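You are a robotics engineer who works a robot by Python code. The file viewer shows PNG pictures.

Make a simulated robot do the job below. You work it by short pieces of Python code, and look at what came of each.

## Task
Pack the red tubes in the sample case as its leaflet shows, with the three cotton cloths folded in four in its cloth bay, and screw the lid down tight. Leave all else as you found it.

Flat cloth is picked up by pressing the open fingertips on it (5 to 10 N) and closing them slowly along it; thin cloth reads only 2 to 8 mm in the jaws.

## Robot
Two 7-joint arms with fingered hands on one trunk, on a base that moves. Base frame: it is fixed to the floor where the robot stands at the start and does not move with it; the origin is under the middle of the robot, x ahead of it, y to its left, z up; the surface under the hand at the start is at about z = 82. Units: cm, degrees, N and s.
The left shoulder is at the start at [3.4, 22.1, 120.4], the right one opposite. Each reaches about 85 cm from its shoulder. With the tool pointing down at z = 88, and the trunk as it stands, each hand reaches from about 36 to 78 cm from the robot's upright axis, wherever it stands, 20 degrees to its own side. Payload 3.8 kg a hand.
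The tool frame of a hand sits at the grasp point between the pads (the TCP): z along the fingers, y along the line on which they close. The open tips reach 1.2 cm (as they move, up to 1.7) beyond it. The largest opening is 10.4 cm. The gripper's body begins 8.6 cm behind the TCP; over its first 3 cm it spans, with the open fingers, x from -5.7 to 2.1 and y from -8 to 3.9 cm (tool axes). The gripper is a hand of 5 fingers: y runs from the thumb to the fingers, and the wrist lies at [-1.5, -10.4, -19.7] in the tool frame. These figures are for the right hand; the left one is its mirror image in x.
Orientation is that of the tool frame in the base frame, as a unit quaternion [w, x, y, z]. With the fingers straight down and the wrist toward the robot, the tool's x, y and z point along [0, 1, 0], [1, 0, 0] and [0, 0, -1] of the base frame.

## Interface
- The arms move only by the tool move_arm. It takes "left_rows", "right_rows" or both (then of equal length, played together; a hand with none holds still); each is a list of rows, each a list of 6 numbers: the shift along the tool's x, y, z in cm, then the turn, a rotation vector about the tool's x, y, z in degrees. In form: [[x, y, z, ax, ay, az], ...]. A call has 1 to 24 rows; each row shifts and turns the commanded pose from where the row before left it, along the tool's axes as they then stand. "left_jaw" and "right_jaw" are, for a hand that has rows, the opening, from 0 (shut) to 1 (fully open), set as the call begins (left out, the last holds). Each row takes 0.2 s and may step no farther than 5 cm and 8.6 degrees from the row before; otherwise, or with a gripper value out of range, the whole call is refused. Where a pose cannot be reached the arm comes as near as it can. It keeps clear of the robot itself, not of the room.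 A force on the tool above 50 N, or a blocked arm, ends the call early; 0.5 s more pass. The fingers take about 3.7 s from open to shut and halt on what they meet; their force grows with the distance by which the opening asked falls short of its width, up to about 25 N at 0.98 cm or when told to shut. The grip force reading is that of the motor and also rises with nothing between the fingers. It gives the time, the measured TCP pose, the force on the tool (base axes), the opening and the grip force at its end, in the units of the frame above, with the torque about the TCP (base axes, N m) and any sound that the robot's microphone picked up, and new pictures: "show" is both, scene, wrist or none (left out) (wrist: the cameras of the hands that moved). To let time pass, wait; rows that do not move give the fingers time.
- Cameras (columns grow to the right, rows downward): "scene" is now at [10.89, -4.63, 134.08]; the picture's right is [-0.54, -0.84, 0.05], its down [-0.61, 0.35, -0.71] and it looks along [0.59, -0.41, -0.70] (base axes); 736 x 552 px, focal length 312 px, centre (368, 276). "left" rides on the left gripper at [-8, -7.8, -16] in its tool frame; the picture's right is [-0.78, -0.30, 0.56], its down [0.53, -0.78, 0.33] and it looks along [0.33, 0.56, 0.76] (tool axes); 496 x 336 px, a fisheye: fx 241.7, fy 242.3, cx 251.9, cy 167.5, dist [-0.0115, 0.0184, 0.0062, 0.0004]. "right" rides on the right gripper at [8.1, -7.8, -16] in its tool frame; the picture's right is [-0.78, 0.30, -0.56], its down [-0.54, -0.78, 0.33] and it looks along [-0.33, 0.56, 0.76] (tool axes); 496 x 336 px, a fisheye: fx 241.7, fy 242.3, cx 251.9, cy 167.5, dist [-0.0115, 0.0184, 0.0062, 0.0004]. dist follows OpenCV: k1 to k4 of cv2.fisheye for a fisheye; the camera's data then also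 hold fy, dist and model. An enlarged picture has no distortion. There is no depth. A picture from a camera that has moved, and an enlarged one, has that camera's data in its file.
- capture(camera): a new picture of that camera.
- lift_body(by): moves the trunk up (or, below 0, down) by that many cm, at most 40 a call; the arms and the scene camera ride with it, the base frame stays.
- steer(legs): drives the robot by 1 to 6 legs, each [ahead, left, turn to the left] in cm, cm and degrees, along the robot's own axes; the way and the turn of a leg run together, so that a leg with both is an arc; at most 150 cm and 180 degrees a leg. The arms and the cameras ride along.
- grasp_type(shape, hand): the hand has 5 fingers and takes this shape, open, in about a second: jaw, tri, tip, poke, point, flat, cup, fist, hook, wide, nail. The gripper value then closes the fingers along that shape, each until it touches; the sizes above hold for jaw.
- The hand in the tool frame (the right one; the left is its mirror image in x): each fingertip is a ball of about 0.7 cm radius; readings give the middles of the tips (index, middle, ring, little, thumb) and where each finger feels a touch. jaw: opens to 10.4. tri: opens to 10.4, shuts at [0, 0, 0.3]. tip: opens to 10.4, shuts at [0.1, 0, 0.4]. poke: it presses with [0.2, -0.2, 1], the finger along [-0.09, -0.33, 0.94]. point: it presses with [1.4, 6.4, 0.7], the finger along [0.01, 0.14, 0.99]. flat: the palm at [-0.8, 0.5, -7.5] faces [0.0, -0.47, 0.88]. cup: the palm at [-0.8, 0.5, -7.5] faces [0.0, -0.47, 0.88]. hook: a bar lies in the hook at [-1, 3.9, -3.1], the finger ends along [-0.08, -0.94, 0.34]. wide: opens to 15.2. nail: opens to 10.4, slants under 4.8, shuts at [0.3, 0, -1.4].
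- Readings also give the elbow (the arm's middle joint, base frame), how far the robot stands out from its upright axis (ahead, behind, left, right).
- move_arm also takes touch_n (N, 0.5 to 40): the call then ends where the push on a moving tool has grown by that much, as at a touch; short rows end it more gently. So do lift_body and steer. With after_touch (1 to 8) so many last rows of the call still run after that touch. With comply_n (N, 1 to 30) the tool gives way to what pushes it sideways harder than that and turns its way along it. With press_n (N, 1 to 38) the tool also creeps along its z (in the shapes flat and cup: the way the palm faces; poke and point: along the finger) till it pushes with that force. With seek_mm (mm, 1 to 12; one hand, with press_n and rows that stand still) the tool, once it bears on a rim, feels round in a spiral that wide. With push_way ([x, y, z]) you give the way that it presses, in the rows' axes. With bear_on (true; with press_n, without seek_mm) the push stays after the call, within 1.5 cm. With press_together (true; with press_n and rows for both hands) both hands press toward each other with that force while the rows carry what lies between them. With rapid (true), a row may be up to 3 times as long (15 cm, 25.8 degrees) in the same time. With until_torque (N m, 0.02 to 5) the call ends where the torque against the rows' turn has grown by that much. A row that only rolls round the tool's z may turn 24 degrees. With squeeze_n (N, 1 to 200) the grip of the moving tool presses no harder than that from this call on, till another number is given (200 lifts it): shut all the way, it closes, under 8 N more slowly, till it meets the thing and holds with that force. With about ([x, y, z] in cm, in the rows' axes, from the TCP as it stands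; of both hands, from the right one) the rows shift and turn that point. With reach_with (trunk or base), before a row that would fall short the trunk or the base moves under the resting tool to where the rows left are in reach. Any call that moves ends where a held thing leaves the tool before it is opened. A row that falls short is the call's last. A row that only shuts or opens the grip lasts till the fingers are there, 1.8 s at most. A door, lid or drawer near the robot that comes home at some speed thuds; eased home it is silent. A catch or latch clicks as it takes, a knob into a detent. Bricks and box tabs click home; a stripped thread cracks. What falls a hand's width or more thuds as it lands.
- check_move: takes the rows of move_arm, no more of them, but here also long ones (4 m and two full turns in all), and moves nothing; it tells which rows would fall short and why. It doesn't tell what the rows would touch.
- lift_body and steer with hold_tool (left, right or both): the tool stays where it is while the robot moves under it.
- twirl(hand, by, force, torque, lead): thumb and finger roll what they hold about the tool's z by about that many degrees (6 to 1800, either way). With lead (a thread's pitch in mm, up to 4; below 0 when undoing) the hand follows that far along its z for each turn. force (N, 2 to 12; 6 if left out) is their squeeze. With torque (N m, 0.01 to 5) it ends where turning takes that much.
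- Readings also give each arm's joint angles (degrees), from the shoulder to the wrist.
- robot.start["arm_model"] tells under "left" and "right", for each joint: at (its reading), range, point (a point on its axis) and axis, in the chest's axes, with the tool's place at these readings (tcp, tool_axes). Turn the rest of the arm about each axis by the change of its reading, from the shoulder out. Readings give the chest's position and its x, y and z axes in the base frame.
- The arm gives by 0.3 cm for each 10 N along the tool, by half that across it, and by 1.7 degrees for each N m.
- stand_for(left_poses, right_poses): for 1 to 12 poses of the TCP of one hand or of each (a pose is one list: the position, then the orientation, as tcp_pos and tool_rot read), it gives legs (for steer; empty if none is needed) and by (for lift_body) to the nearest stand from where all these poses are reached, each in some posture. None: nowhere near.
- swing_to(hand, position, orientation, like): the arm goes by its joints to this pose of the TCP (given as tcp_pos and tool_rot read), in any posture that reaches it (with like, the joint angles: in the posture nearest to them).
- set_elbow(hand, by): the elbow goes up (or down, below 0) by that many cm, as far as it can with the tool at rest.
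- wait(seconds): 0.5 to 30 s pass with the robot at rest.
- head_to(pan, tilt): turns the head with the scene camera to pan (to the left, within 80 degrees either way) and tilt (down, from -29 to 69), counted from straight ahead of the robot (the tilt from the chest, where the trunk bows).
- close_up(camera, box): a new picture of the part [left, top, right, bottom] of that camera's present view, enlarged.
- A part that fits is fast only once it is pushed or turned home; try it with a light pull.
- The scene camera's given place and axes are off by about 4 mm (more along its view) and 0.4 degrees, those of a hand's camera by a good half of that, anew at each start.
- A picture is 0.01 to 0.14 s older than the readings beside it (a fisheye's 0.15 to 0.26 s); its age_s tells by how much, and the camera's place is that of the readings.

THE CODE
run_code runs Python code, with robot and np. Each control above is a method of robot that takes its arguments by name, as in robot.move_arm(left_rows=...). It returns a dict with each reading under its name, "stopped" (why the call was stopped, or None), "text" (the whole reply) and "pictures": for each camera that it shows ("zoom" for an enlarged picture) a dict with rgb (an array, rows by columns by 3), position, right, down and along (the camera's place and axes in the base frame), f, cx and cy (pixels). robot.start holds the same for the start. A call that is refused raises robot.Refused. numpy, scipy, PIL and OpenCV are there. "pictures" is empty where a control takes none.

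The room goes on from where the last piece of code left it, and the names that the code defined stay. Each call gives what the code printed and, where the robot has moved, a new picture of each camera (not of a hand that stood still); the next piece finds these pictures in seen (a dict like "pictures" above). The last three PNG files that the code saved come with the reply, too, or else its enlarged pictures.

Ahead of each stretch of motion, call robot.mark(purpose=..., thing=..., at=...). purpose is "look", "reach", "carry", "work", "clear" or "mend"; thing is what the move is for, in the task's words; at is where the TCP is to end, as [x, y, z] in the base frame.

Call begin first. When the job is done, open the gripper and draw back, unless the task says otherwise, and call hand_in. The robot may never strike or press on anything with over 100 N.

Request:
begin()

```text
The code runs in /workdir/runs/start0.
time_s: 0.0
left_tcp_pos: [49.12, -6.33, 104.63]
left_tool_rot: [-0.002, 0.708, 0.706, -0.002]
left_force: [0.0, 0.0, 0.0]
left_moment: [0.0, 0.0, 0.0]
left_finger_gap: 10.38
left_finger_force: 0.0
left_shape: jaw
left_fingertips: [[-0.65, 5.84, 0.23], [1.09, 5.9, 0.41], [2.78, 5.98, 0.02], [4.26, 5.62, -1.97], [0.03, -5.87, 0.22]]
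left_joint angles: [85.0, 14.0, -73.7, 99.7, 45.8, -98.1, 75.5]
left_elbow: [32.2, 26.4, 116.21]
right_tcp_pos: [36.21, -47.87, 98.54]
right_tool_rot: [-0.004, 0.71, 0.705, -0.002]
right_force: [0.0, 0.0, 0.0]
right_moment: [0.0, 0.0, 0.0]
right_finger_gap: 10.38
right_finger_force: 0.1
right_shape: jaw
right_fingertips: [[0.58, 5.8, 0.28], [-1.07, 5.85, 0.41], [-2.83, 5.88, -0.02], [-4.35, 5.67, -1.9], [-0.05, -5.94, 0.2]]
right_joint angles: [15.1, 136.8, -47.7, 122.1, -30.2, 10.1, 149.6]
right_elbow: [1.9, -43.7, 140.2]
trunk travel left (down, up): [-27.8, 17.8]
robot x, y, heading: [-0.15, 0.09, -0.1]
stands out: [57.0, 32.0, 33.0, 54.0]
chest position: [-0.52, -0.0, 120.7]
chest axes: [[0.9964, 0.0, -0.0847], [0.0, 1.0, 0.0001], [0.0847, -0.0001, 0.9964]]
head pan, tilt: [-32.5, 40.3]
at 0 s; pictures: scene, right, left
```

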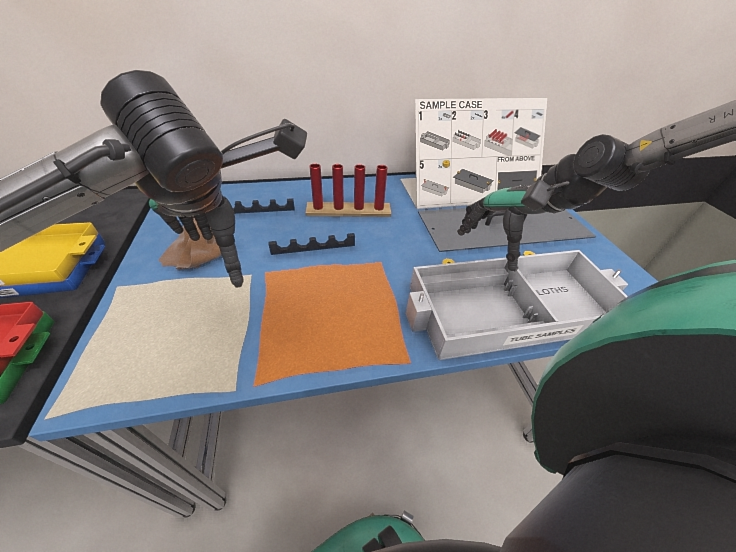

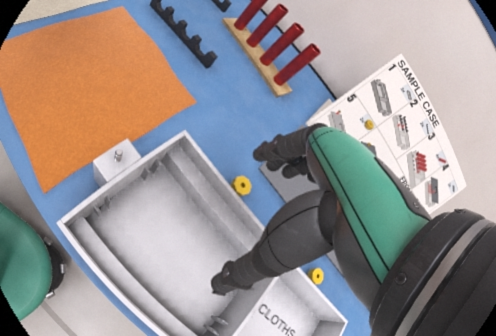

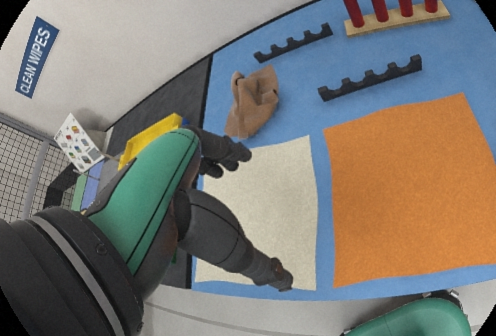

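```python
from PIL import Image
import json
print(robot.start.keys())
print(robot.start['arm_model'])
def sv(p,name):
    Image.fromarray(p['rgb']).save(name)
r=robot.close_up(camera='scene',box=[405,90,555,210]); z1=r['pictures']['zoom']; sv(z1,'z1.png'); print({k:v for k,v in z1.items() if k!='rgb'}, z1['rgb'].shape)
r=robot.close_up(camera='scene',box=[395,220,645,380]); z2=r['pictures']['zoom']; sv(z2,'z2.png')
r=robot.close_up(camera='scene',box=[140,150,420,290]); z3=r['pictures']['zoom']; sv(z3,'z3.png')
print(r['text'])
```

```text
dict_keys(['stopped', 'text', 'time_s', 'left_tcp_pos', 'left_tool_rot', 'left_force', 'left_moment', 'left_finger_gap', 'left_finger_force', 'left_shape', 'left_fingertips', 'left_joint angles', 'left_elbow', 'right_tcp_pos', 'right_tool_rot', 'right_force', 'right_moment', 'right_finger_gap', 'right_finger_force', 'right_shape', 'right_fingertips', 'right_joint angles', 'right_elbow', 'trunk travel left (down, up)', 'robot x, y, heading', 'stands out', 'chest position', 'chest axes', 'head pan, tilt', 'pictures', 'arm_model'])
{'left': {'at': [85.0, 14.02, -73.68, 99.74, 45.82, -98.07, 75.47], 'range': [[-66.0, 170.0], [-23.0, 147.0], [-147.0, 147.0], [2.0, 144.0], [-164.0, 164.0], [-115.0, 115.0], [-172.0, 172.0]], 'point': [[3.98, 15.22, 0.02], [3.98, 22.12, 0.02], [12.44, 24.25, -0.72], [32.96, 26.45, -1.68], [36.84, 16.63, 1.04], [38.82, -4.76, 7.07], [42.47, -4.77, 2.96]], 'axis': [[0.0, -1.0, 0.0001], [0.0871, 0.0001, 0.9962], [-0.9665, -0.2423, 0.0845], [-0.0157, -0.2728, -0.962], [-0.089, 0.9586, -0.2704], [-0.7252, -0.2484, -0.6421], [-0.6635, 0.003, 0.7482]], 'slides': [False, False, False, False, False, False, False], 'tcp': [50.8, -6.31, -11.75], 'tool_axes': [[0.0039, 1.0, -0.0005], [0.9968, -0.0039, 0.0796], [0.0796, -0.0008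, -0.9968]]}, 'right': {'at': [15.15, 136.76, -47.72, 122.09, -30.17, 10.05, 149.57], 'range': [[-66.0, 170.0], [-23.0, 147.0], [-147.0, 147.0], [2.0, 144.0], [-164.0, 164.0], [-115.0, 115.0], [-172.0, 172.0]], 'point': [[3.98, -15.19, 0.03], [3.98, -22.1, 0.03], [2.31, -28.1, 6.19], [0.73, -43.69, 19.63], [9.49, -47.23, 14.2], [26.52, -49.3, -0.05], [30.16, -49.32, -4.18]], 'axis': [[0.0, -1.0, 0.0001], [-0.9652, 0.0, -0.2615], [-0.1905, -0.685, 0.7032], [0.5937, 0.4901, 0.6383], [0.7636, -0.0928, -0.639], [0.3856, 0.8593, 0.3361], [0.6615, -0.0035, -0.75]], 'slides': [False, False, False, False, False, False, False], 'tcp': [38.46, -47.86, -18.91], 'tool_axes': [[0.0068, 1.0, 0.0013], [0.997, -0.0069, 0.0769], [0.0769, 0.0008, -0.997]]}}
{'position': array([ 10.89,  -4.63, 134.08]), 'right': array([-0.5353, -0.8435,  0.0454]), 'down': array([-0.6077,  0.3472, -0.7143]), 'along': array([ 0.5867, -0.4099, -0.6984]), 'f': 1433.2, 'cx': -147.2, 'cy': 855.6, 'age_s': 0.024} (552, 736, 3)
2.63 times; it has an f, cx and cy of its own
at 0 s; pictures: z1.png, z2.png, z3.png
```

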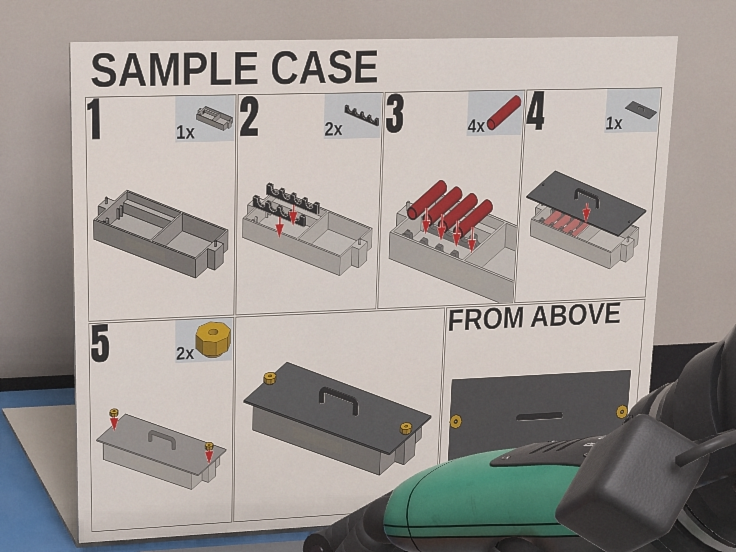

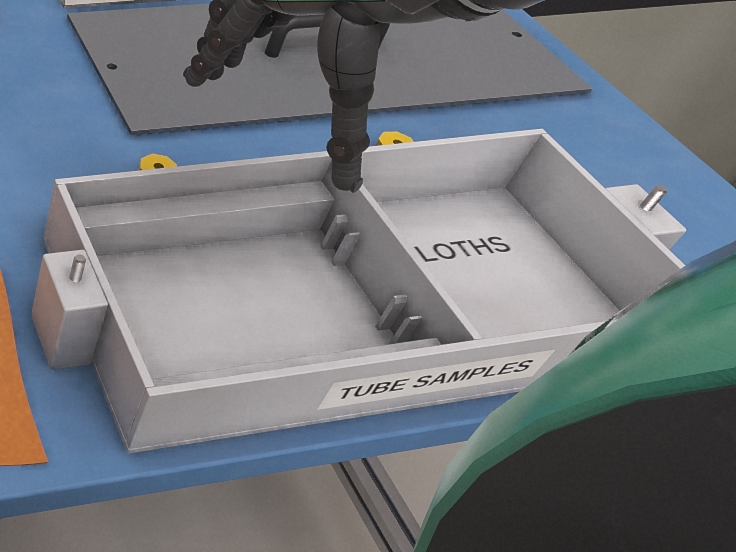

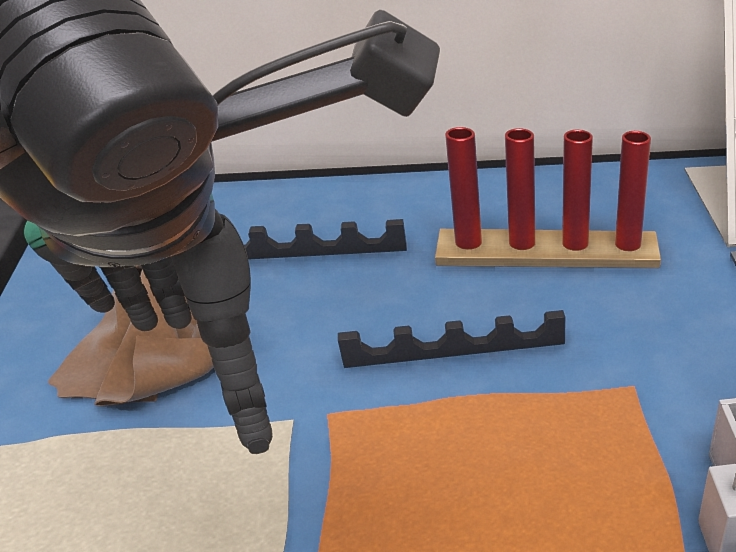

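```python
r=robot.close_up(camera='scene',box=[415,108,490,160]); sv(r['pictures']['zoom'],'z1.png')
r=robot.close_up(camera='scene',box=[475,108,550,160]); sv(r['pictures']['zoom'],'z2.png')
r=robot.close_up(camera='left',box=[190,30,340,150]); sv(r['pictures']['zoom'],'z3.png')
```

```text
at 0 s; pictures: z1.png, z2.png, z3.png
```

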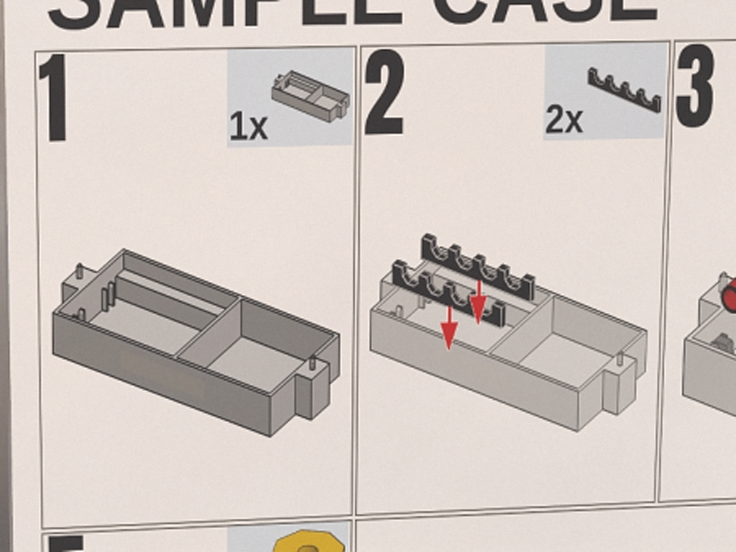

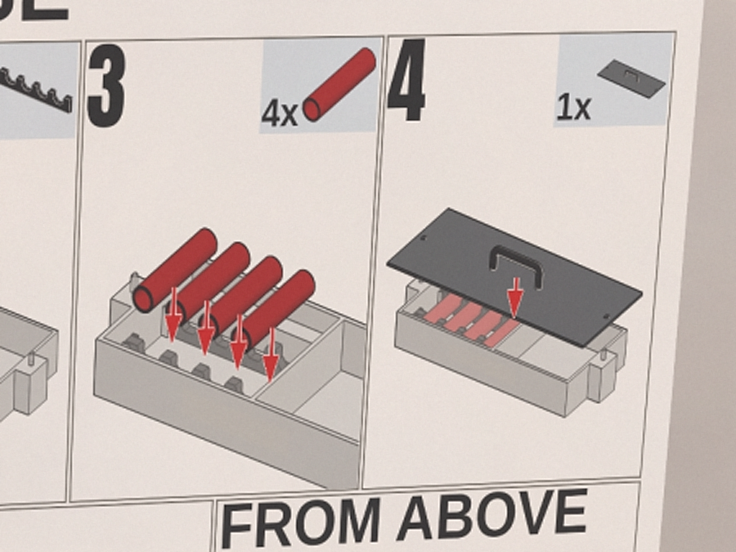

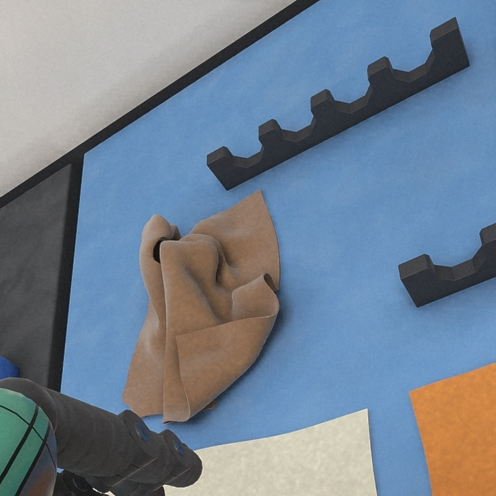

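```python
r=robot.close_up(camera='left',box=[0,0,220,300]); sv(r['pictures']['zoom'],'z1.png')
r=robot.close_up(camera='right',box=[40,100,360,336]); sv(r['pictures']['zoom'],'z2.png')
r=robot.close_up(camera='scene',box=[0,190,300,450]); sv(r['pictures']['zoom'],'z3.png')
```

```text
at 0 s; pictures: z1.png, z2.png, z3.png
```

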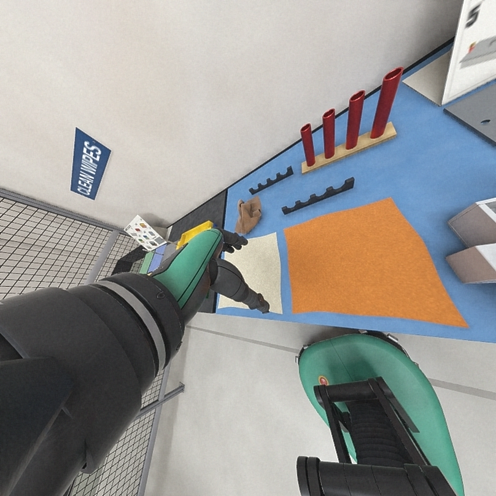

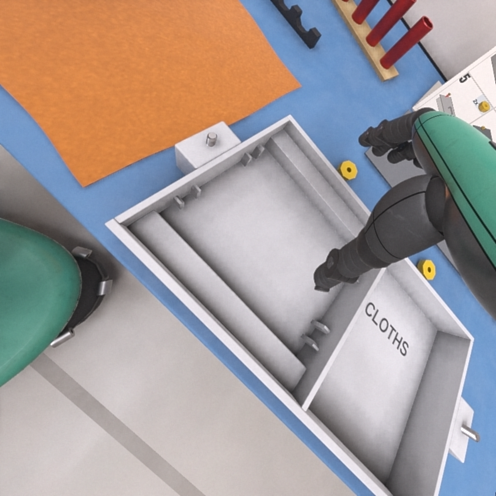

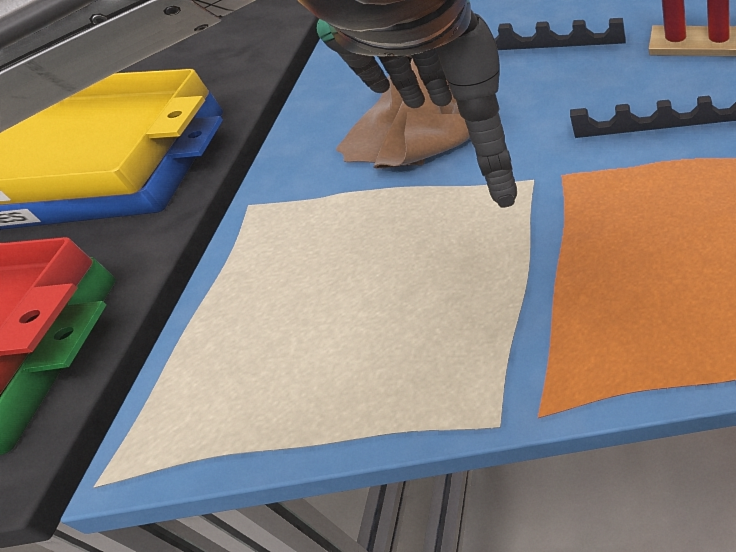

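```python
import cv2, numpy as np
from scipy.spatial.transform import Rotation as Rot
from PIL import Image, ImageDraw
np.set_printoptions(precision=2,suppress=True,linewidth=160)
def isfish(p): return 'dist' in p and p.get('dist') is not None and len(p['dist'])==4 and np.any(np.array(p['dist'])!=0)
def camR(p):
    M=np.array([p['right'],p['down'],p['along']],float).T
    u,s,vt=np.linalg.svd(M); return u@vt
def ray(p,u,v):
    fx=p['f']; fy=p.get('fy',fx)
    x=(u-p['cx'])/fx; y=(v-p['cy'])/fy
    if isfish(p):
        k=p['dist']; td=np.hypot(x,y); t=td
        for _ in range(20):
            t=t-(t*(1+k[0]*t**2+k[1]*t**4+k[2]*t**6+k[3]*t**8)-td)/(1+3*k[0]*t**2+5*k[1]*t**4+7*k[2]*t**6+9*k[3]*t**8)
        d=np.array([np.sin(t)*x/td,np.sin(t)*y/td,np.cos(t)])
    else: d=np.array([x,y,1.])
    d=camR(p)@d; return d/np.linalg.norm(d)
def hit(p,u,v,z):
    d=ray(p,u,v); o=np.array(p['position'],float); return o+d*(z-o[2])/d[2]
def proj(p,P):
    P=np.asarray(P,float); q=(P-np.array(p['position']))@camR(p)
    fx=p['f']; fy=p.get('fy',fx)
    if isfish(p):
        k=p['dist']; r=np.hypot(q[...,0],q[...,1])+1e-9; t=np.arctan2(r,q[...,2])
        td=t*(1+k[0]*t**2+k[1]*t**4+k[2]*t**6+k[3]*t**8)
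        return np.stack([p['cx']+fx*td*q[...,0]/r,p['cy']+fy*td*q[...,1]/r],-1)
    zz=np.where(q[...,2]>0.1,q[...,2],1e-3)
    return np.stack([p['cx']+fx*q[...,0]/zz,p['cy']+fy*q[...,1]/zz],-1)
def tri(*obs):
    A=np.zeros((3,3)); b=np.zeros(3)
    for p,u,v in obs:
        d=ray(p,u,v); M=np.eye(3)-np.outer(d,d); A+=M; b+=M@np.array(p['position'])
    P=np.linalg.solve(A,b)
    res=[np.linalg.norm(np.cross(ray(p,u,v),P-np.array(p['position']))) for p,u,v in obs]
    return P,np.array(res)
def ortho(p,x0,x1,y0,y1,z,s=10,name=None,grid=5):
    # image up = +x, image left=+y
    H=int((x1-x0)*s); W=int((y1-y0)*s)
    X=x1-(np.arange(H)+.5)/s; Y=y1-(np.arange(W)+.5)/s
    P=np.stack([np.repeat(X[:,None],W,1),np.repeat(Y[None],H,0),np.full((H,W),z)],-1)
    uv=proj(p,P).astype(np.float32)
    im=cv2.remap(p['rgb'],uv[...,0],uv[...,1],cv2.INTER_CUBIC)
    if name:
        I=Image.fromarray(im).convert('RGB'); d=ImageDraw.Draw(I,'RGBA')
        if grid:
            for x in np.arange(np.ceil(x0/grid)*grid,x1,grid):
                d.line([(0,(x1-x)*s),(W,(x1-x)*s)],fill=(0,255,0,70)); d.text((2,(x1-x)*s-11),f'{x:g}',fill=(255,255,0,255))
            for y in np.arange(np.ceil(y0/grid)*grid,y1,grid):
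                d.line([((y1-y)*s,0),((y1-y)*s,H)],fill=(0,255,0,70)); d.text(((y1-y)*s+2,2),f'{y:g}',fill=(255,255,0,255))
        I.save(name)
    return im
S0=robot.start['pictures']
for k,p in S0.items(): print(k,{a:b for a,b in p.items() if a!='rgb'})
ortho(S0['scene'],10,95,-90,25,82,s=9,name='o1.png')
ortho(S0['left'],10,95,-90,25,82,s=9,name='o2.png')
ortho(S0['right'],10,95,-90,25,82,s=9,name='o3.png')
```

```text
scene {'position': array([ 10.89,  -4.63, 134.08]), 'right': array([-0.54, -0.84,  0.05]), 'down': array([-0.61,  0.35, -0.71]), 'along': array([ 0.59, -0.41, -0.7 ]), 'f': 311.6, 'cx': 368.0, 'cy': 276.0, 'age_s': 0.024}
right {'position': array([ 28.59, -39.81, 114.61]), 'right': array([ 0.3 , -0.78,  0.55]), 'down': array([-0.78, -0.53, -0.33]), 'along': array([ 0.55, -0.33, -0.77]), 'f': 241.7, 'cx': 251.9, 'cy': 167.5, 'fy': 242.3, 'dist': array([-0.01,  0.02,  0.01,  0.  ]), 'model': 'fisheye', 'age_s': 0.233}
left {'position': array([ 41.36, -14.3 , 120.7 ]), 'right': array([-0.3 , -0.77, -0.56]), 'down': array([-0.78,  0.54, -0.33]), 'along': array([ 0.55,  0.33, -0.76]), 'f': 241.7, 'cx': 251.9, 'cy': 167.5, 'fy': 242.3, 'dist': array([-0.01,  0.02,  0.01,  0.  ]), 'model': 'fisheye', 'age_s': 0.231}
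at 0 s; pictures: o1.png, o2.png, o3.png
```

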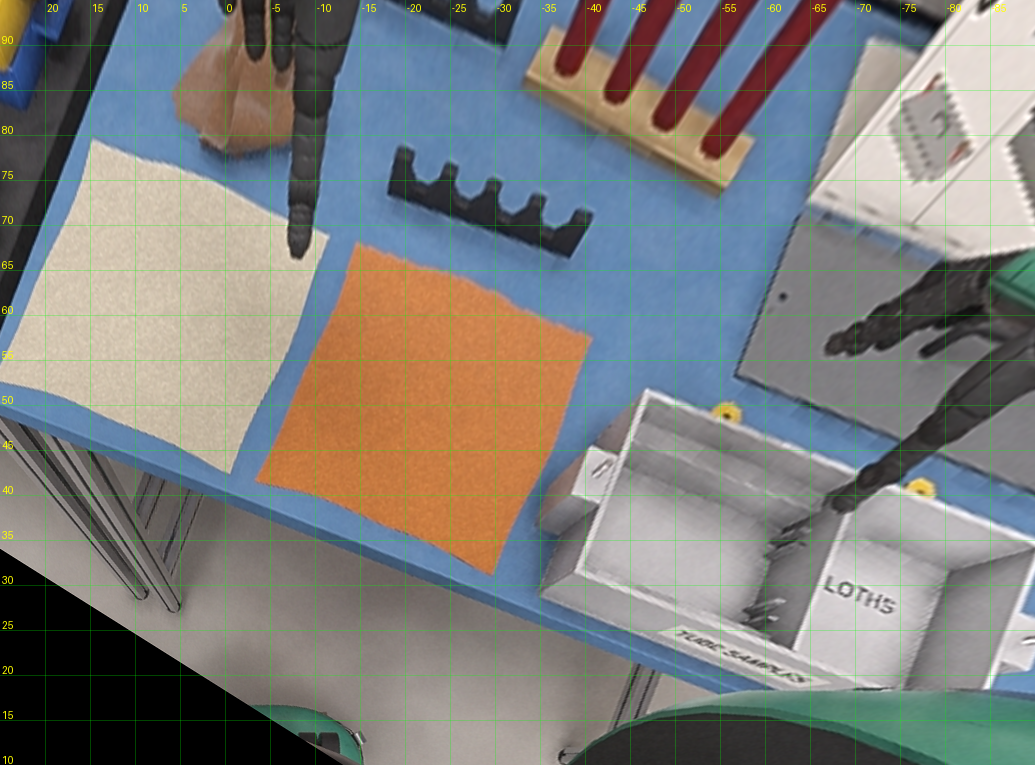

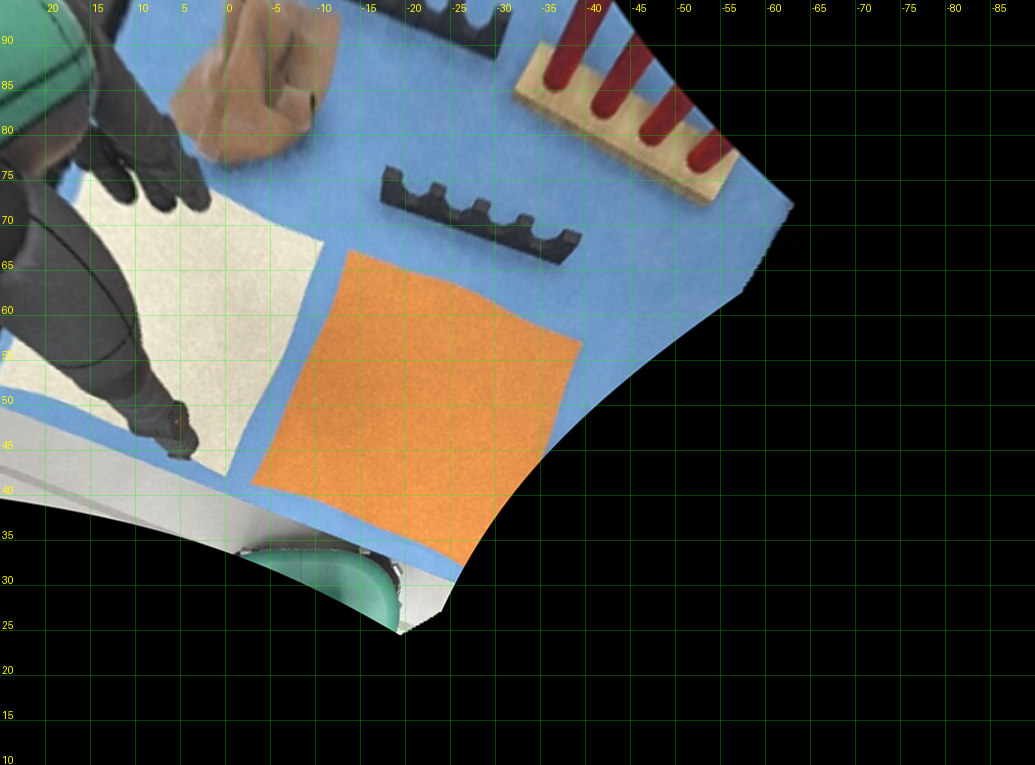

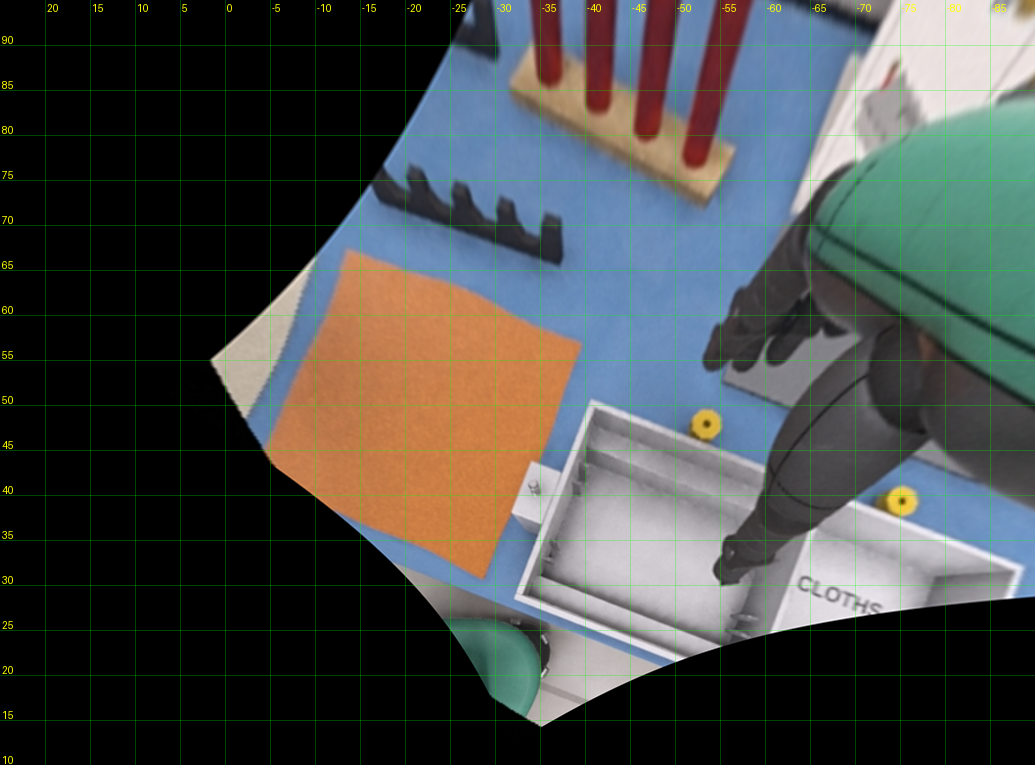

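```python
TH=np.radians(-21.8)
EU=np.array([np.cos(TH),np.sin(TH),0]); EV=np.array([-np.sin(TH),np.cos(TH),0]); EZ=np.array([0,0,1.])
RT=np.array([EU,EV,EZ]).T   # table->base
def B(u,v=None,z=None):
    p=np.array([u,v,z],float) if v is not None else np.asarray(u,float)
    return p@RT.T
def T(p): return np.asarray(p,float)@RT
def hitT(p,u,v,z): return T(hit(p,u,v,z))
def zoom(cam,box,name=None):
    z=robot.close_up(camera=cam,box=[int(round(b)) for b in box])['pictures']['zoom']
    if name: sv(z,name)
    return z
def drawgrid(im,u0,u1,v0,v1,s,grid,name):
    H,W=im.shape[:2]
    I=Image.fromarray(im).convert('RGB'); d=ImageDraw.Draw(I,'RGBA')
    if grid:
        for x in np.arange(np.ceil(u0/grid)*grid,u1,grid):
            d.line([(0,(u1-x)*s),(W,(u1-x)*s)],fill=(0,255,0,60)); d.text((2,(u1-x)*s-11),f'{x:g}',fill=(255,0,255,255))
        for y in np.arange(np.ceil(v0/grid)*grid,v1,grid):
            d.line([((v1-y)*s,0),((v1-y)*s,H)],fill=(0,255,0,60)); d.text(((v1-y)*s+2,2),f'{y:g}',fill=(255,0,255,255))
    I.save(name)
def orthoT(ps,u0,u1,v0,v1,z,s=10,name=None,grid=5):
    if isinstance(ps,dict): ps=[ps]
    H=int((u1-u0)*s); W=int((v1-v0)*s)
    X=u1-(np.arange(H)+.5)/s; Y=v1-(np.arange(W)+.5)/s
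    P=B(np.stack([np.repeat(X[:,None],W,1),np.repeat(Y[None],H,0),np.full((H,W),z)],-1))
    out=np.zeros((H,W,3),np.uint8)
    for p in ps:
        uv=proj(p,P).astype(np.float32); h,w=p['rgb'].shape[:2]
        m=(uv[...,0]>=1)&(uv[...,0]<w-2)&(uv[...,1]>=1)&(uv[...,1]<h-2)
        im=cv2.remap(p['rgb'],uv[...,0]-0.5,uv[...,1]-0.5,cv2.INTER_CUBIC); out[m]=im[m]
    if name: drawgrid(out,u0,u1,v0,v1,s,grid,name)
    return out
def cap(cam): return robot.capture(camera=cam)['pictures'][cam]
def zoomT(cam,u0,u1,v0,v1,z0,z1=None,name=None,p=None):
    p=p or cap(cam); z1=z0 if z1 is None else z1
    P=np.array([[a,b,c] for a in np.linspace(u0,u1,4) for b in np.linspace(v0,v1,4) for c in (z0,z1)])
    uv=proj(p,B(P)); h,w=p['rgb'].shape[:2]
    box=[max(0,uv[:,0].min()-2),max(0,uv[:,1].min()-2),min(w,uv[:,0].max()+2),min(h,uv[:,1].max()+2)]
    if box[2]-box[0]<8 or box[3]-box[1]<8: return None
    return zoom(cam,box,name)
def hires(cam,u0,u1,v0,v1,z,s=20,name=None,grid=5,tile=22):
    p=cap(cam); ps=[p]
    nu=int(np.ceil((u1-u0)/tile)); nv=int(np.ceil((v1-v0)/tile))
    us=np.linspace(u0,u1,nu+1); vs=np.linspace(v0,v1,nv+1)
    for i in range(nu):
        for j in range(nv):
            try:
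                q=zoomT(cam,us[i],us[i+1],vs[j],vs[j+1],z,p=p)
                if q is not None: ps.append(q)
            except robot.Refused as e: pass
    orthoT(ps,u0,u1,v0,v1,z,s,name,grid); return ps
PS0=hires('scene',32,105,-85,50,82,s=9,name='o1.png',tile=35)
PL0=hires('left',32,105,-20,50,82,s=12,name='o2.png',tile=35)
PR0=hires('right',32,105,-75,10,82,s=12,name='o3.png',tile=35)
```

```text
at 0 s; pictures: o1.png, o2.png, o3.png
```

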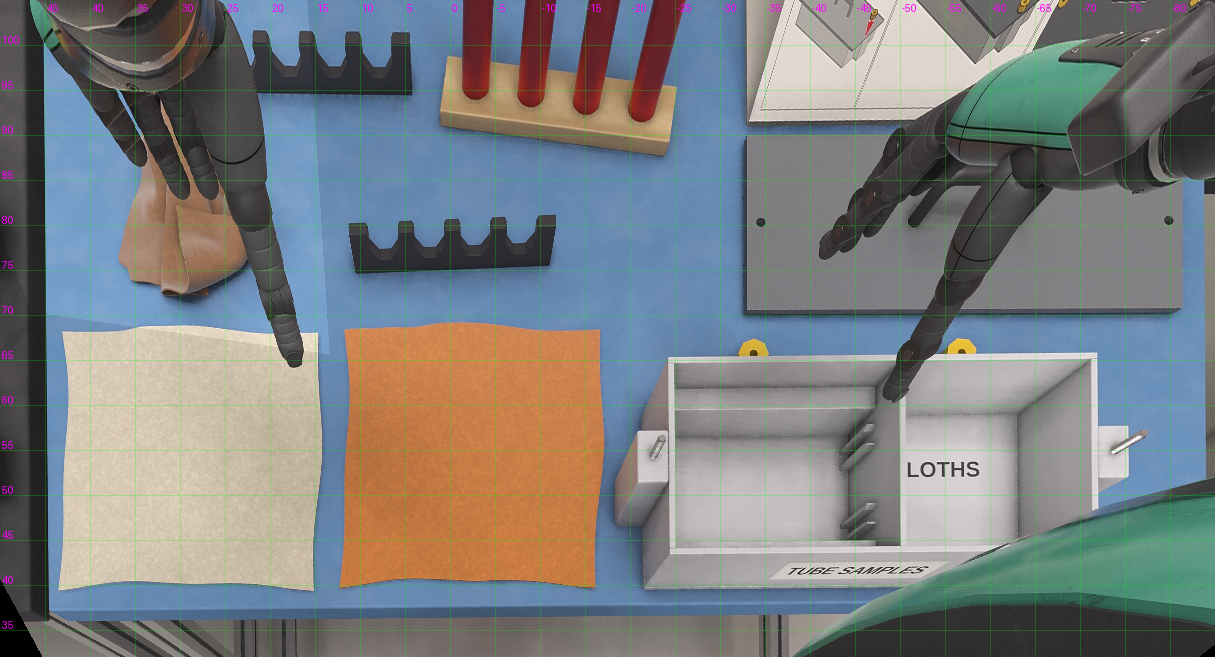

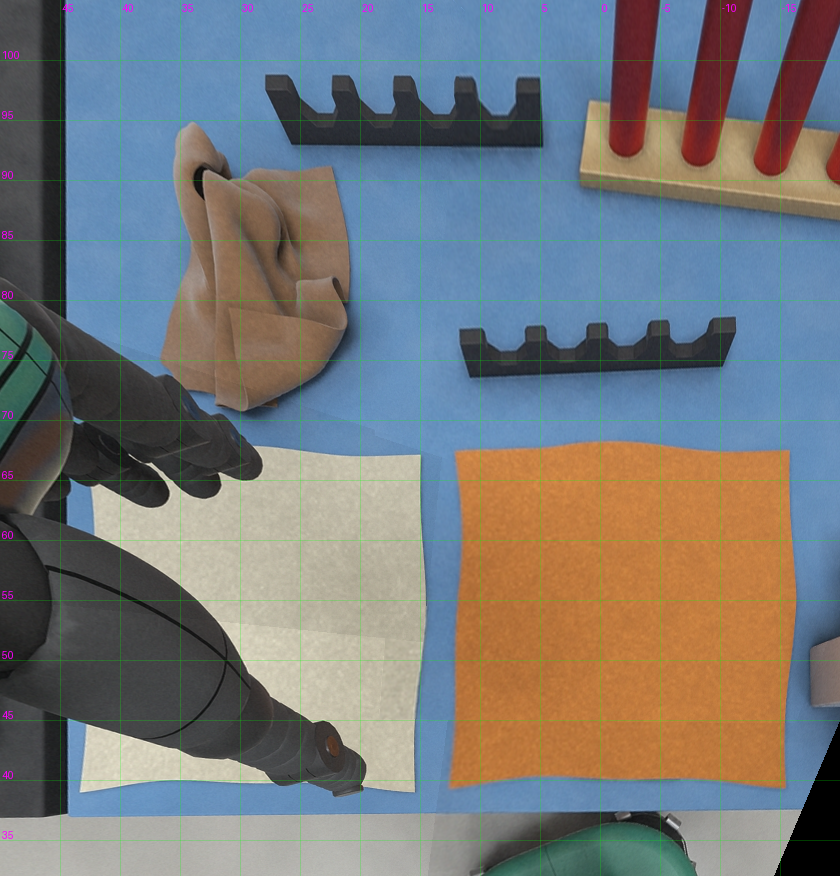

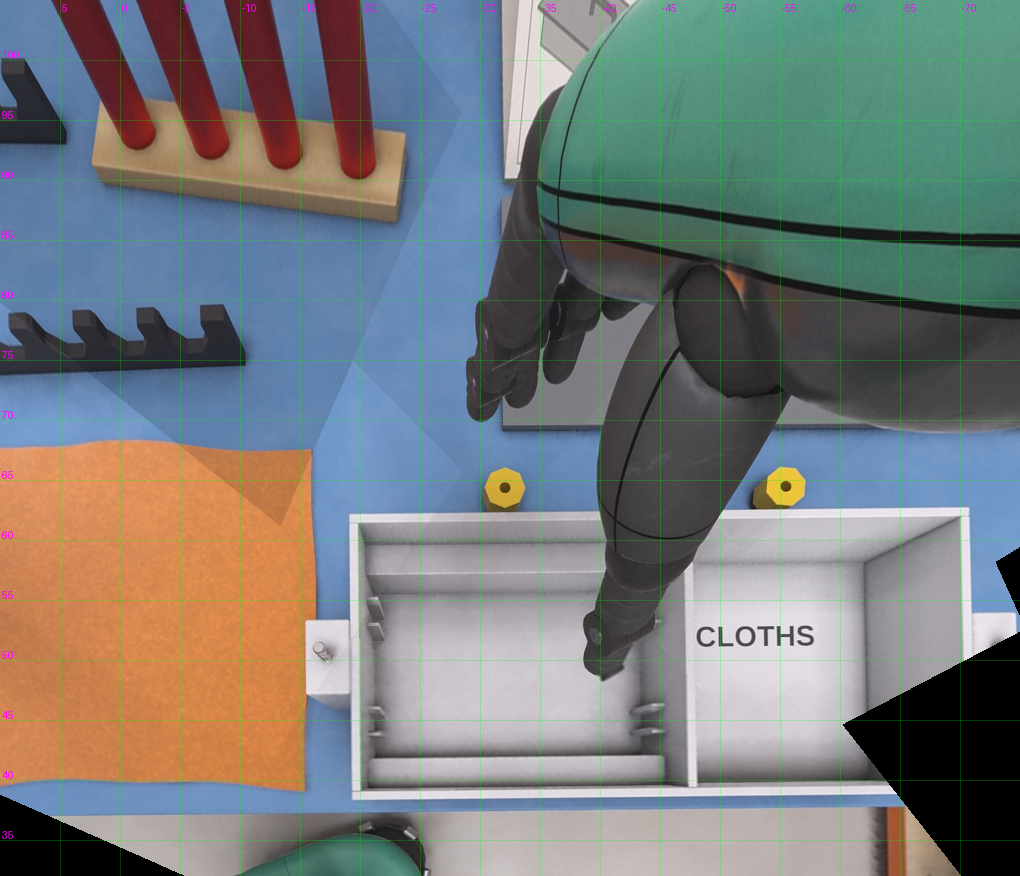

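```python
ZR1=zoomT('right',38,60,-46,-16,82,90,name='z1.png')
ZS1=zoomT('scene',38,60,-46,-16,82,90,name='z2.png')
ZS2=zoomT('scene',86,96,-25,3,82,98,name='z3.png')
for z in (ZR1,ZS1,ZS2): print(z['f'],z['cx'],z['cy'],z['rgb'].shape, z.get('dist'))
```

```text
187.6 402.1 93.5 (496, 496, 3) None
1169.9 -60.1 146.4 (552, 736, 3) None
1994.0 499.2 829.6 (552, 736, 3) None
at 0 s; pictures: z1.png, z2.png, z3.png
```

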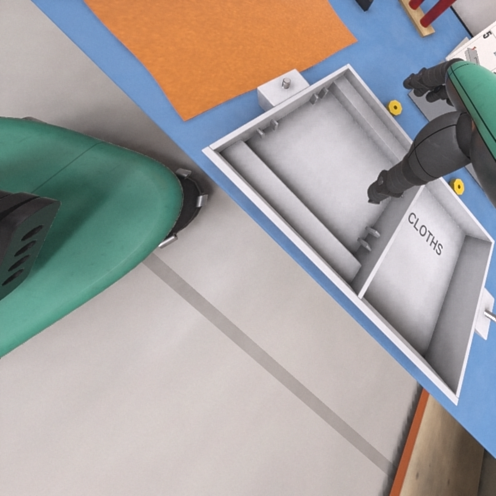

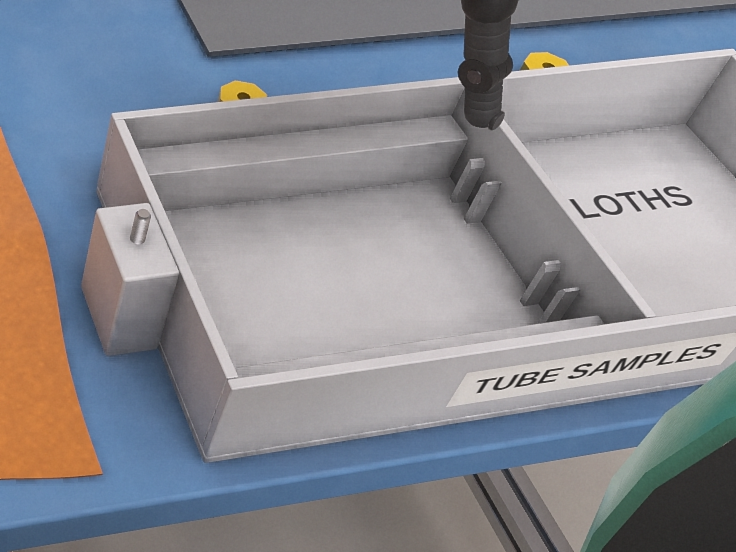

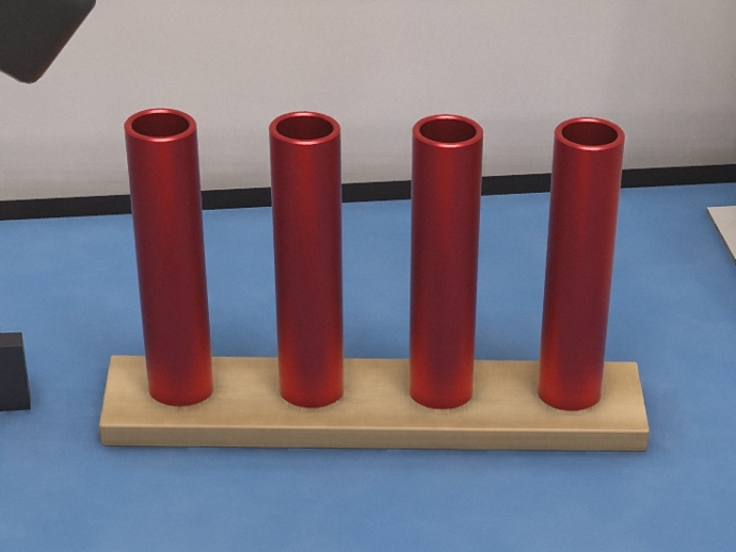

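```python
def crop(cam,u,v,z,r=3,s=30,p=None):
    q=zoomT(cam,u-r,u+r,v-r,v+r,z,p=p)
    return q,orthoT([q],u-r,u+r,v-r,v+r,z,s)
def montage(items,name,r=3,s=30,cols=4):
    # items: (label,im,u,v)
    n=len(items); W=int(2*r*s); rows=(n+cols-1)//cols
    M=Image.new('RGB',(cols*(W+4),rows*(W+4)),(255,255,255))
    for i,(lab,im,u,v) in enumerate(items):
        I=Image.fromarray(im); d=ImageDraw.Draw(I,'RGBA')
        for x in np.arange(np.ceil(u-r),u+r):
            d.line([(0,(u+r-x)*s),(W,(u+r-x)*s)],fill=(0,255,0,50)); d.text((1,(u+r-x)*s-10),f'{x:g}',fill=(255,0,255,255))
        for y in np.arange(np.ceil(v-r),v+r):
            d.line([((v+r-y)*s,0),((v+r-y)*s,W)],fill=(0,255,0,50)); d.text(((v+r-y)*s+1,W-11),f'{y:g}',fill=(255,0,255,255))
        d.text((25,1),lab,fill=(255,255,0,255))
        M.paste(I,((i%cols)*(W+4),(i//cols)*(W+4)))
    M.save(name)
C={k:cap(k) for k in ('scene','left','right')}
feats=[('oFL',68,12,82,'slr'),('oFR',68,-16,82,'slr'),('oNL',39.5,12.5,82,'sl'),('oNR',39.5,-15.5,82,'sr'),('cNL',39,43.5,82,'sl'),('cFR',67.5,15,82,'sl'),('comb2R',93.5,4.5,82,'slr'),('comb1R',75,-10.5,82,'slr'),('rackR',87,-23,82,'sr'),('lid',70,-32,82.3,'sr')]
items=[]
for n,u,v,z,cs in feats:
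    for c in cs:
        cam={'s':'scene','l':'left','r':'right'}[c]
        q,im=crop(cam,u,v,z,r=2.5,s=40,p=C[cam]); items.append((n+' '+c,im,u,v))
montage(items[:12],'m1.png',r=2.5,s=40,cols=6); montage(items[12:],'m2.png',r=2.5,s=40,cols=6)
```

```text
at 0 s; pictures: m1.png, m2.png
```

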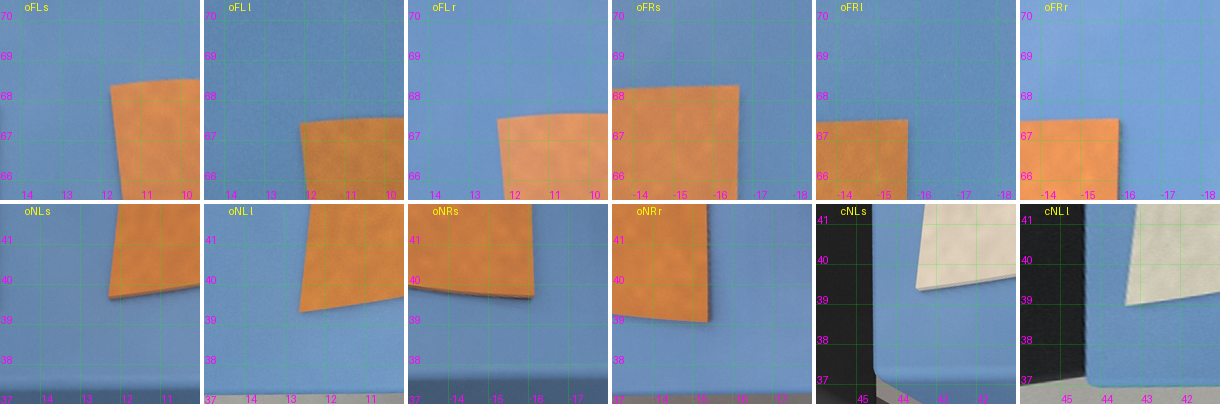

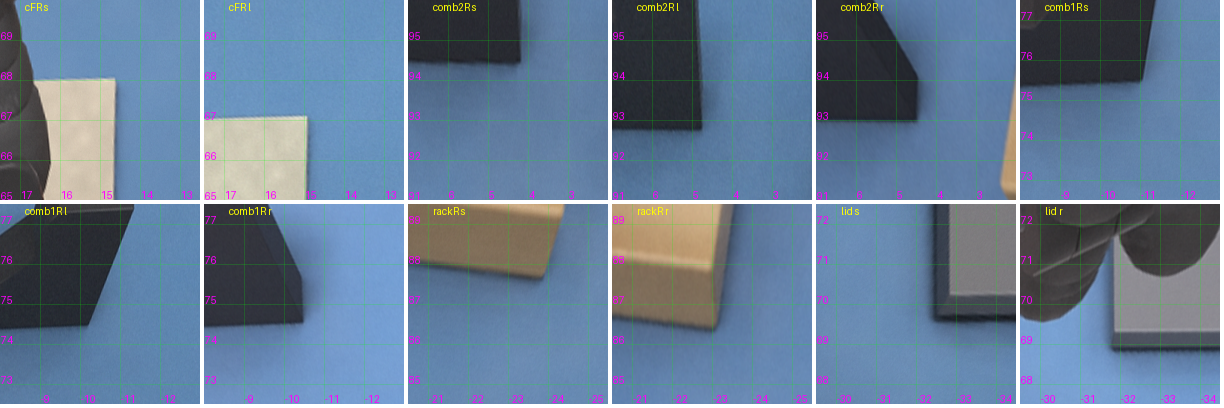

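```python
from scipy.optimize import least_squares
OBS={'oFL':(0.2,{'scene':(68.38,11.75),'left':(67.43,12.1),'right':(67.53,12.28)}),
'oFR':(0.2,{'scene':(68.38,-16.68),'left':(67.5,-15.8),'right':(67.55,-15.98)}),
'oNL':(0.2,{'scene':(39.72,12.28),'left':(39.3,12.6)}),
'oNR':(0.2,{'scene':(39.75,-16.15),'right':(39.05,-15.4)}),
'cNL':(0.2,{'scene':(39.42,43.5),'left':(38.95,43.38)}),
'cFR':(0.2,{'scene':(68.03,14.63),'left':(67.1,14.93)}),
'c2':(0,{'scene':(94.43,4.2),'left':(92.78,4.75),'right':(92.98,4.45)}),
'c1':(0,{'scene':(75.48,-11.05),'left':(74.48,-10.2),'right':(74.53,-10.48)}),
'rk':(0,{'scene':(87.63,-23.88),'right':(86.35,-23.1)}),
'lid':(0.45,{'scene':(70.23,-32.85),'right':(69.33,-31.88)})}
cams=['scene','left','right']
def corr(p,c):
    q=dict(p); R=camR(p); R2=R@Rot.from_rotvec(np.radians(c[3:6])).as_matrix()
    q['position']=np.array(p['position'])+R@c[:3]; q['right'],q['down'],q['along']=R2.T; return q
keys=list(OBS)
def resid(x):
    cc={k:x[6*i:6*i+6] for i,k in enumerate(cams)}; zt=x[18]; out=[]
    for j,k in enumerate(keys):
        dz,o=OBS[k]; P=B(x[19+2*j],x[20+2*j],zt+dz)
        for cam,(u,v) in o.items():
            z0=82.3 if k=='lid' else 82
            uv=proj(C[cam],B(u,v,z0)); out+=list((proj(corr(C[cam],cc[cam]),P)-uv)/0.2)
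    out+=list(cc['scene']/np.array([.3,.3,.5,.3,.3,.3]))+list(cc['left']/np.array([.3,.3,.3,.2,.2,.2]))+list(cc['right']/np.array([.3,.3,.3,.2,.2,.2]))+[(zt-82)/0.6]
    return np.array(out)
x0=np.r_[np.zeros(18),82,np.concatenate([list(OBS[k][1].values())[-1] for k in keys])]
s=least_squares(resid,x0); print(s.x[:18].reshape(3,6),s.x[18]); print(s.x[19:].reshape(-1,2)); print(np.abs(s.fun).max(), s.cost)
CAL={k:s.x[6*i:6*i+6].copy() for i,k in enumerate(cams)}
```

```text
[[-0.21  0.23  0.3  -0.15 -0.16  0.  ]
 [-0.08 -0.07 -0.37  0.16 -0.02 -0.02]
 [ 0.05  0.02  0.17  0.19  0.15  0.02]] 82.0346228879538
[[ 67.57  11.99]
 [ 67.6  -16.06]
 [ 39.32  12.49]
 [ 39.34 -15.56]
 [ 39.01  43.38]
 [ 67.23  14.83]
 [ 93.4    4.58]
 [ 74.78 -10.5 ]
 [ 86.67 -23.11]
 [ 69.41 -31.89]]
1.247985797804466 6.382111442661294
at 0 s; pictures: none, as the robot has not moved
```

```python
def cap(cam):
    p=robot.capture(camera=cam)['pictures'][cam]; q=corr(p,CAL[cam]); q['cam']=cam; return q
def zoom(cam,box,name=None):
    z=robot.close_up(camera=cam,box=[int(round(b)) for b in box])['pictures']['zoom']
    if name: sv(z,name)
    # correct with the mount error of the parent camera
    p=robot.capture(camera=cam)['pictures'][cam]; R=camR(p); c=CAL[cam]
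    D=R@Rot.from_rotvec(np.radians(c[3:6])).as_matrix()@R.T
    q=dict(z); q['position']=np.array(z['position'])+R@c[:3]
    q['right'],q['down'],q['along']=(D@camR(z)).T; q['cam']=cam
    return q
C={k:cap(k) for k in cams}
def triT(*o):
    P,r=tri(*o); return T(P),r
# scene zoom of the case
ZS1=zoomT('scene',38,60,-46,-16,82,90,name='z2.png')
PRr=hires('right',36,62,-48,-15,85.5,s=30,name='o1.png',grid=1,tile=14)
PSs=hires('scene',36,62,-48,-15,85.5,s=30,name='o2.png',grid=1,tile=14)
```

```text
at 0 s; pictures: z2.png, o1.png, o2.png
```

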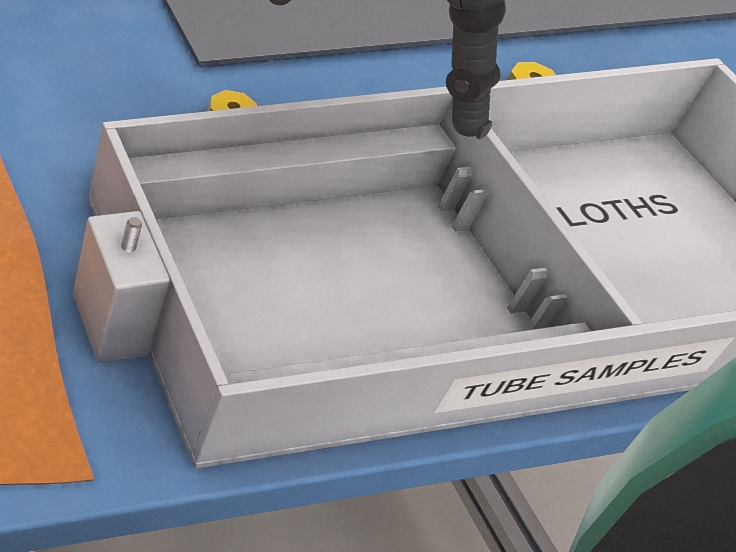

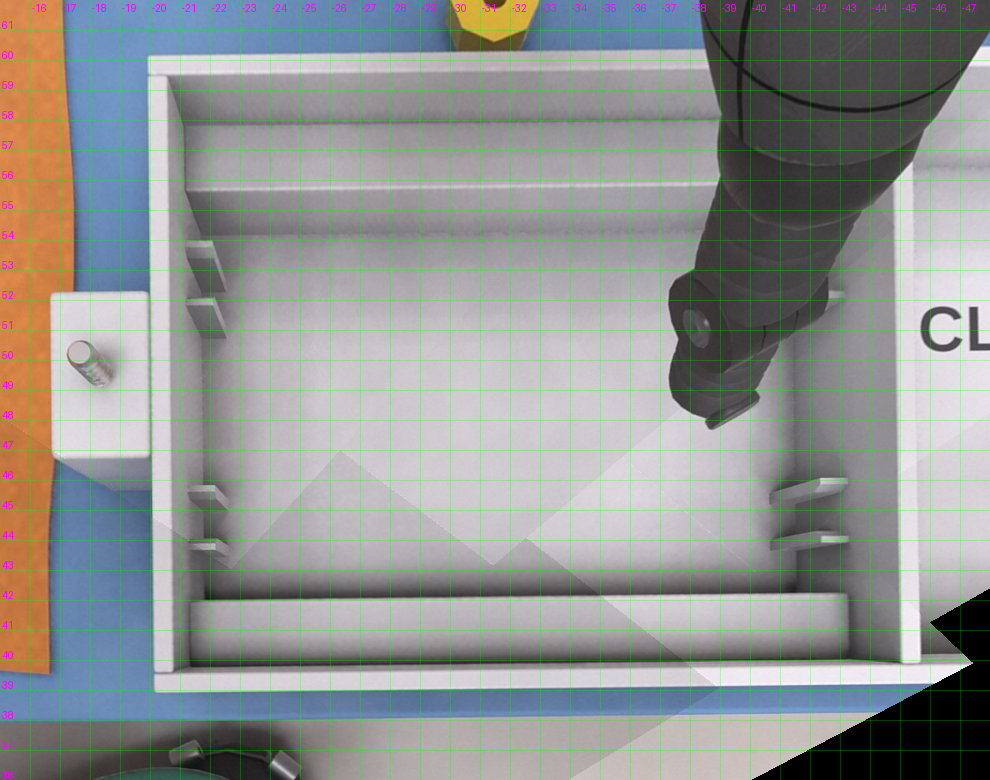

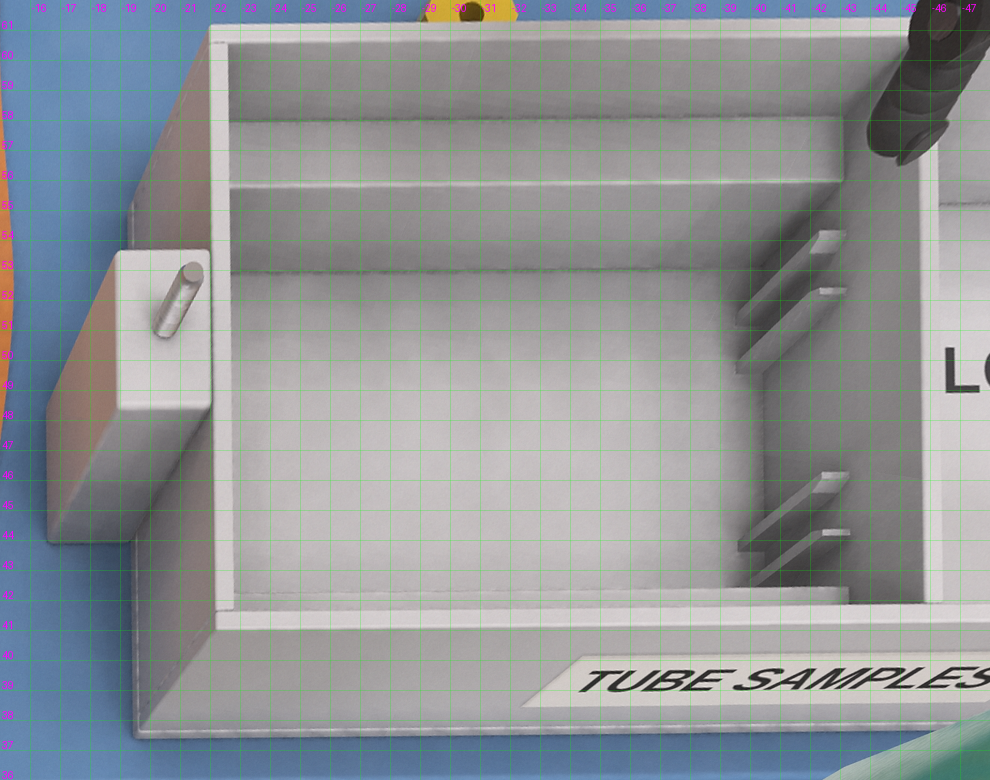

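```python
def triO(*o):
    # o: (cam dict, u,v,z) points seen in top views
    return triT(*[(p,*proj(p,B(u,v,z))) for p,u,v,z in o])
def px(c,r,u1=62,v1=-15,s=30): return (u1-r/s, v1-c/s)
for n,a,b in [('rimFL',(149,57),(210,25)),('rimNL',(155,691),(217,629)),('studtop',(80,352),(192,272)),('lugNL',(53,458),(117,408)),('rib nearR2',(847,479),(849,473)),('rib nearR1',(848,536),(850,529)),('ledgeNR',(847,594),(848,587)),('divN',(920,662),(942,602)),('ribbase',(770,497),(738,546))]:
    print(n,triO((C['right'],*px(*a),85.5),(C['scene'],*px(*b),85.5)))
ZS2=zoomT('scene',86,96,-25,3,82,98,name='z1.png')
ZR2=zoom('right',[200,0,340,110],'z2.png')
ZS3=zoomT('scene',73,77,-12,12,82,86,name='z3.png')
```

```text
rimFL (array([ 58.16, -20.64,  88.48]), array([0.03, 0.03]))
rimNL (array([ 39.22, -20.83,  88.53]), array([0.02, 0.02]))
studtop (array([ 48.73, -19.19,  90.48]), array([0.03, 0.03]))
lugNL (array([ 46.19, -17.75,  88.43]), array([0.01, 0.01]))
rib nearR2 (array([ 45.99, -43.02,  85.84]), array([0.02, 0.02]))
rib nearR1 (array([ 44.11, -43.02,  85.88]), array([0.02, 0.02]))
ledgeNR (array([ 42.2 , -42.99,  85.85]), array([0.03, 0.03]))
divN (array([ 40.11, -43.66,  88.43]), array([0.06, 0.06]))
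ribbase (array([ 45.87, -42.19,  82.36]), array([0.02, 0.02]))
at 0 s; pictures: z1.png, z2.png, z3.png
```

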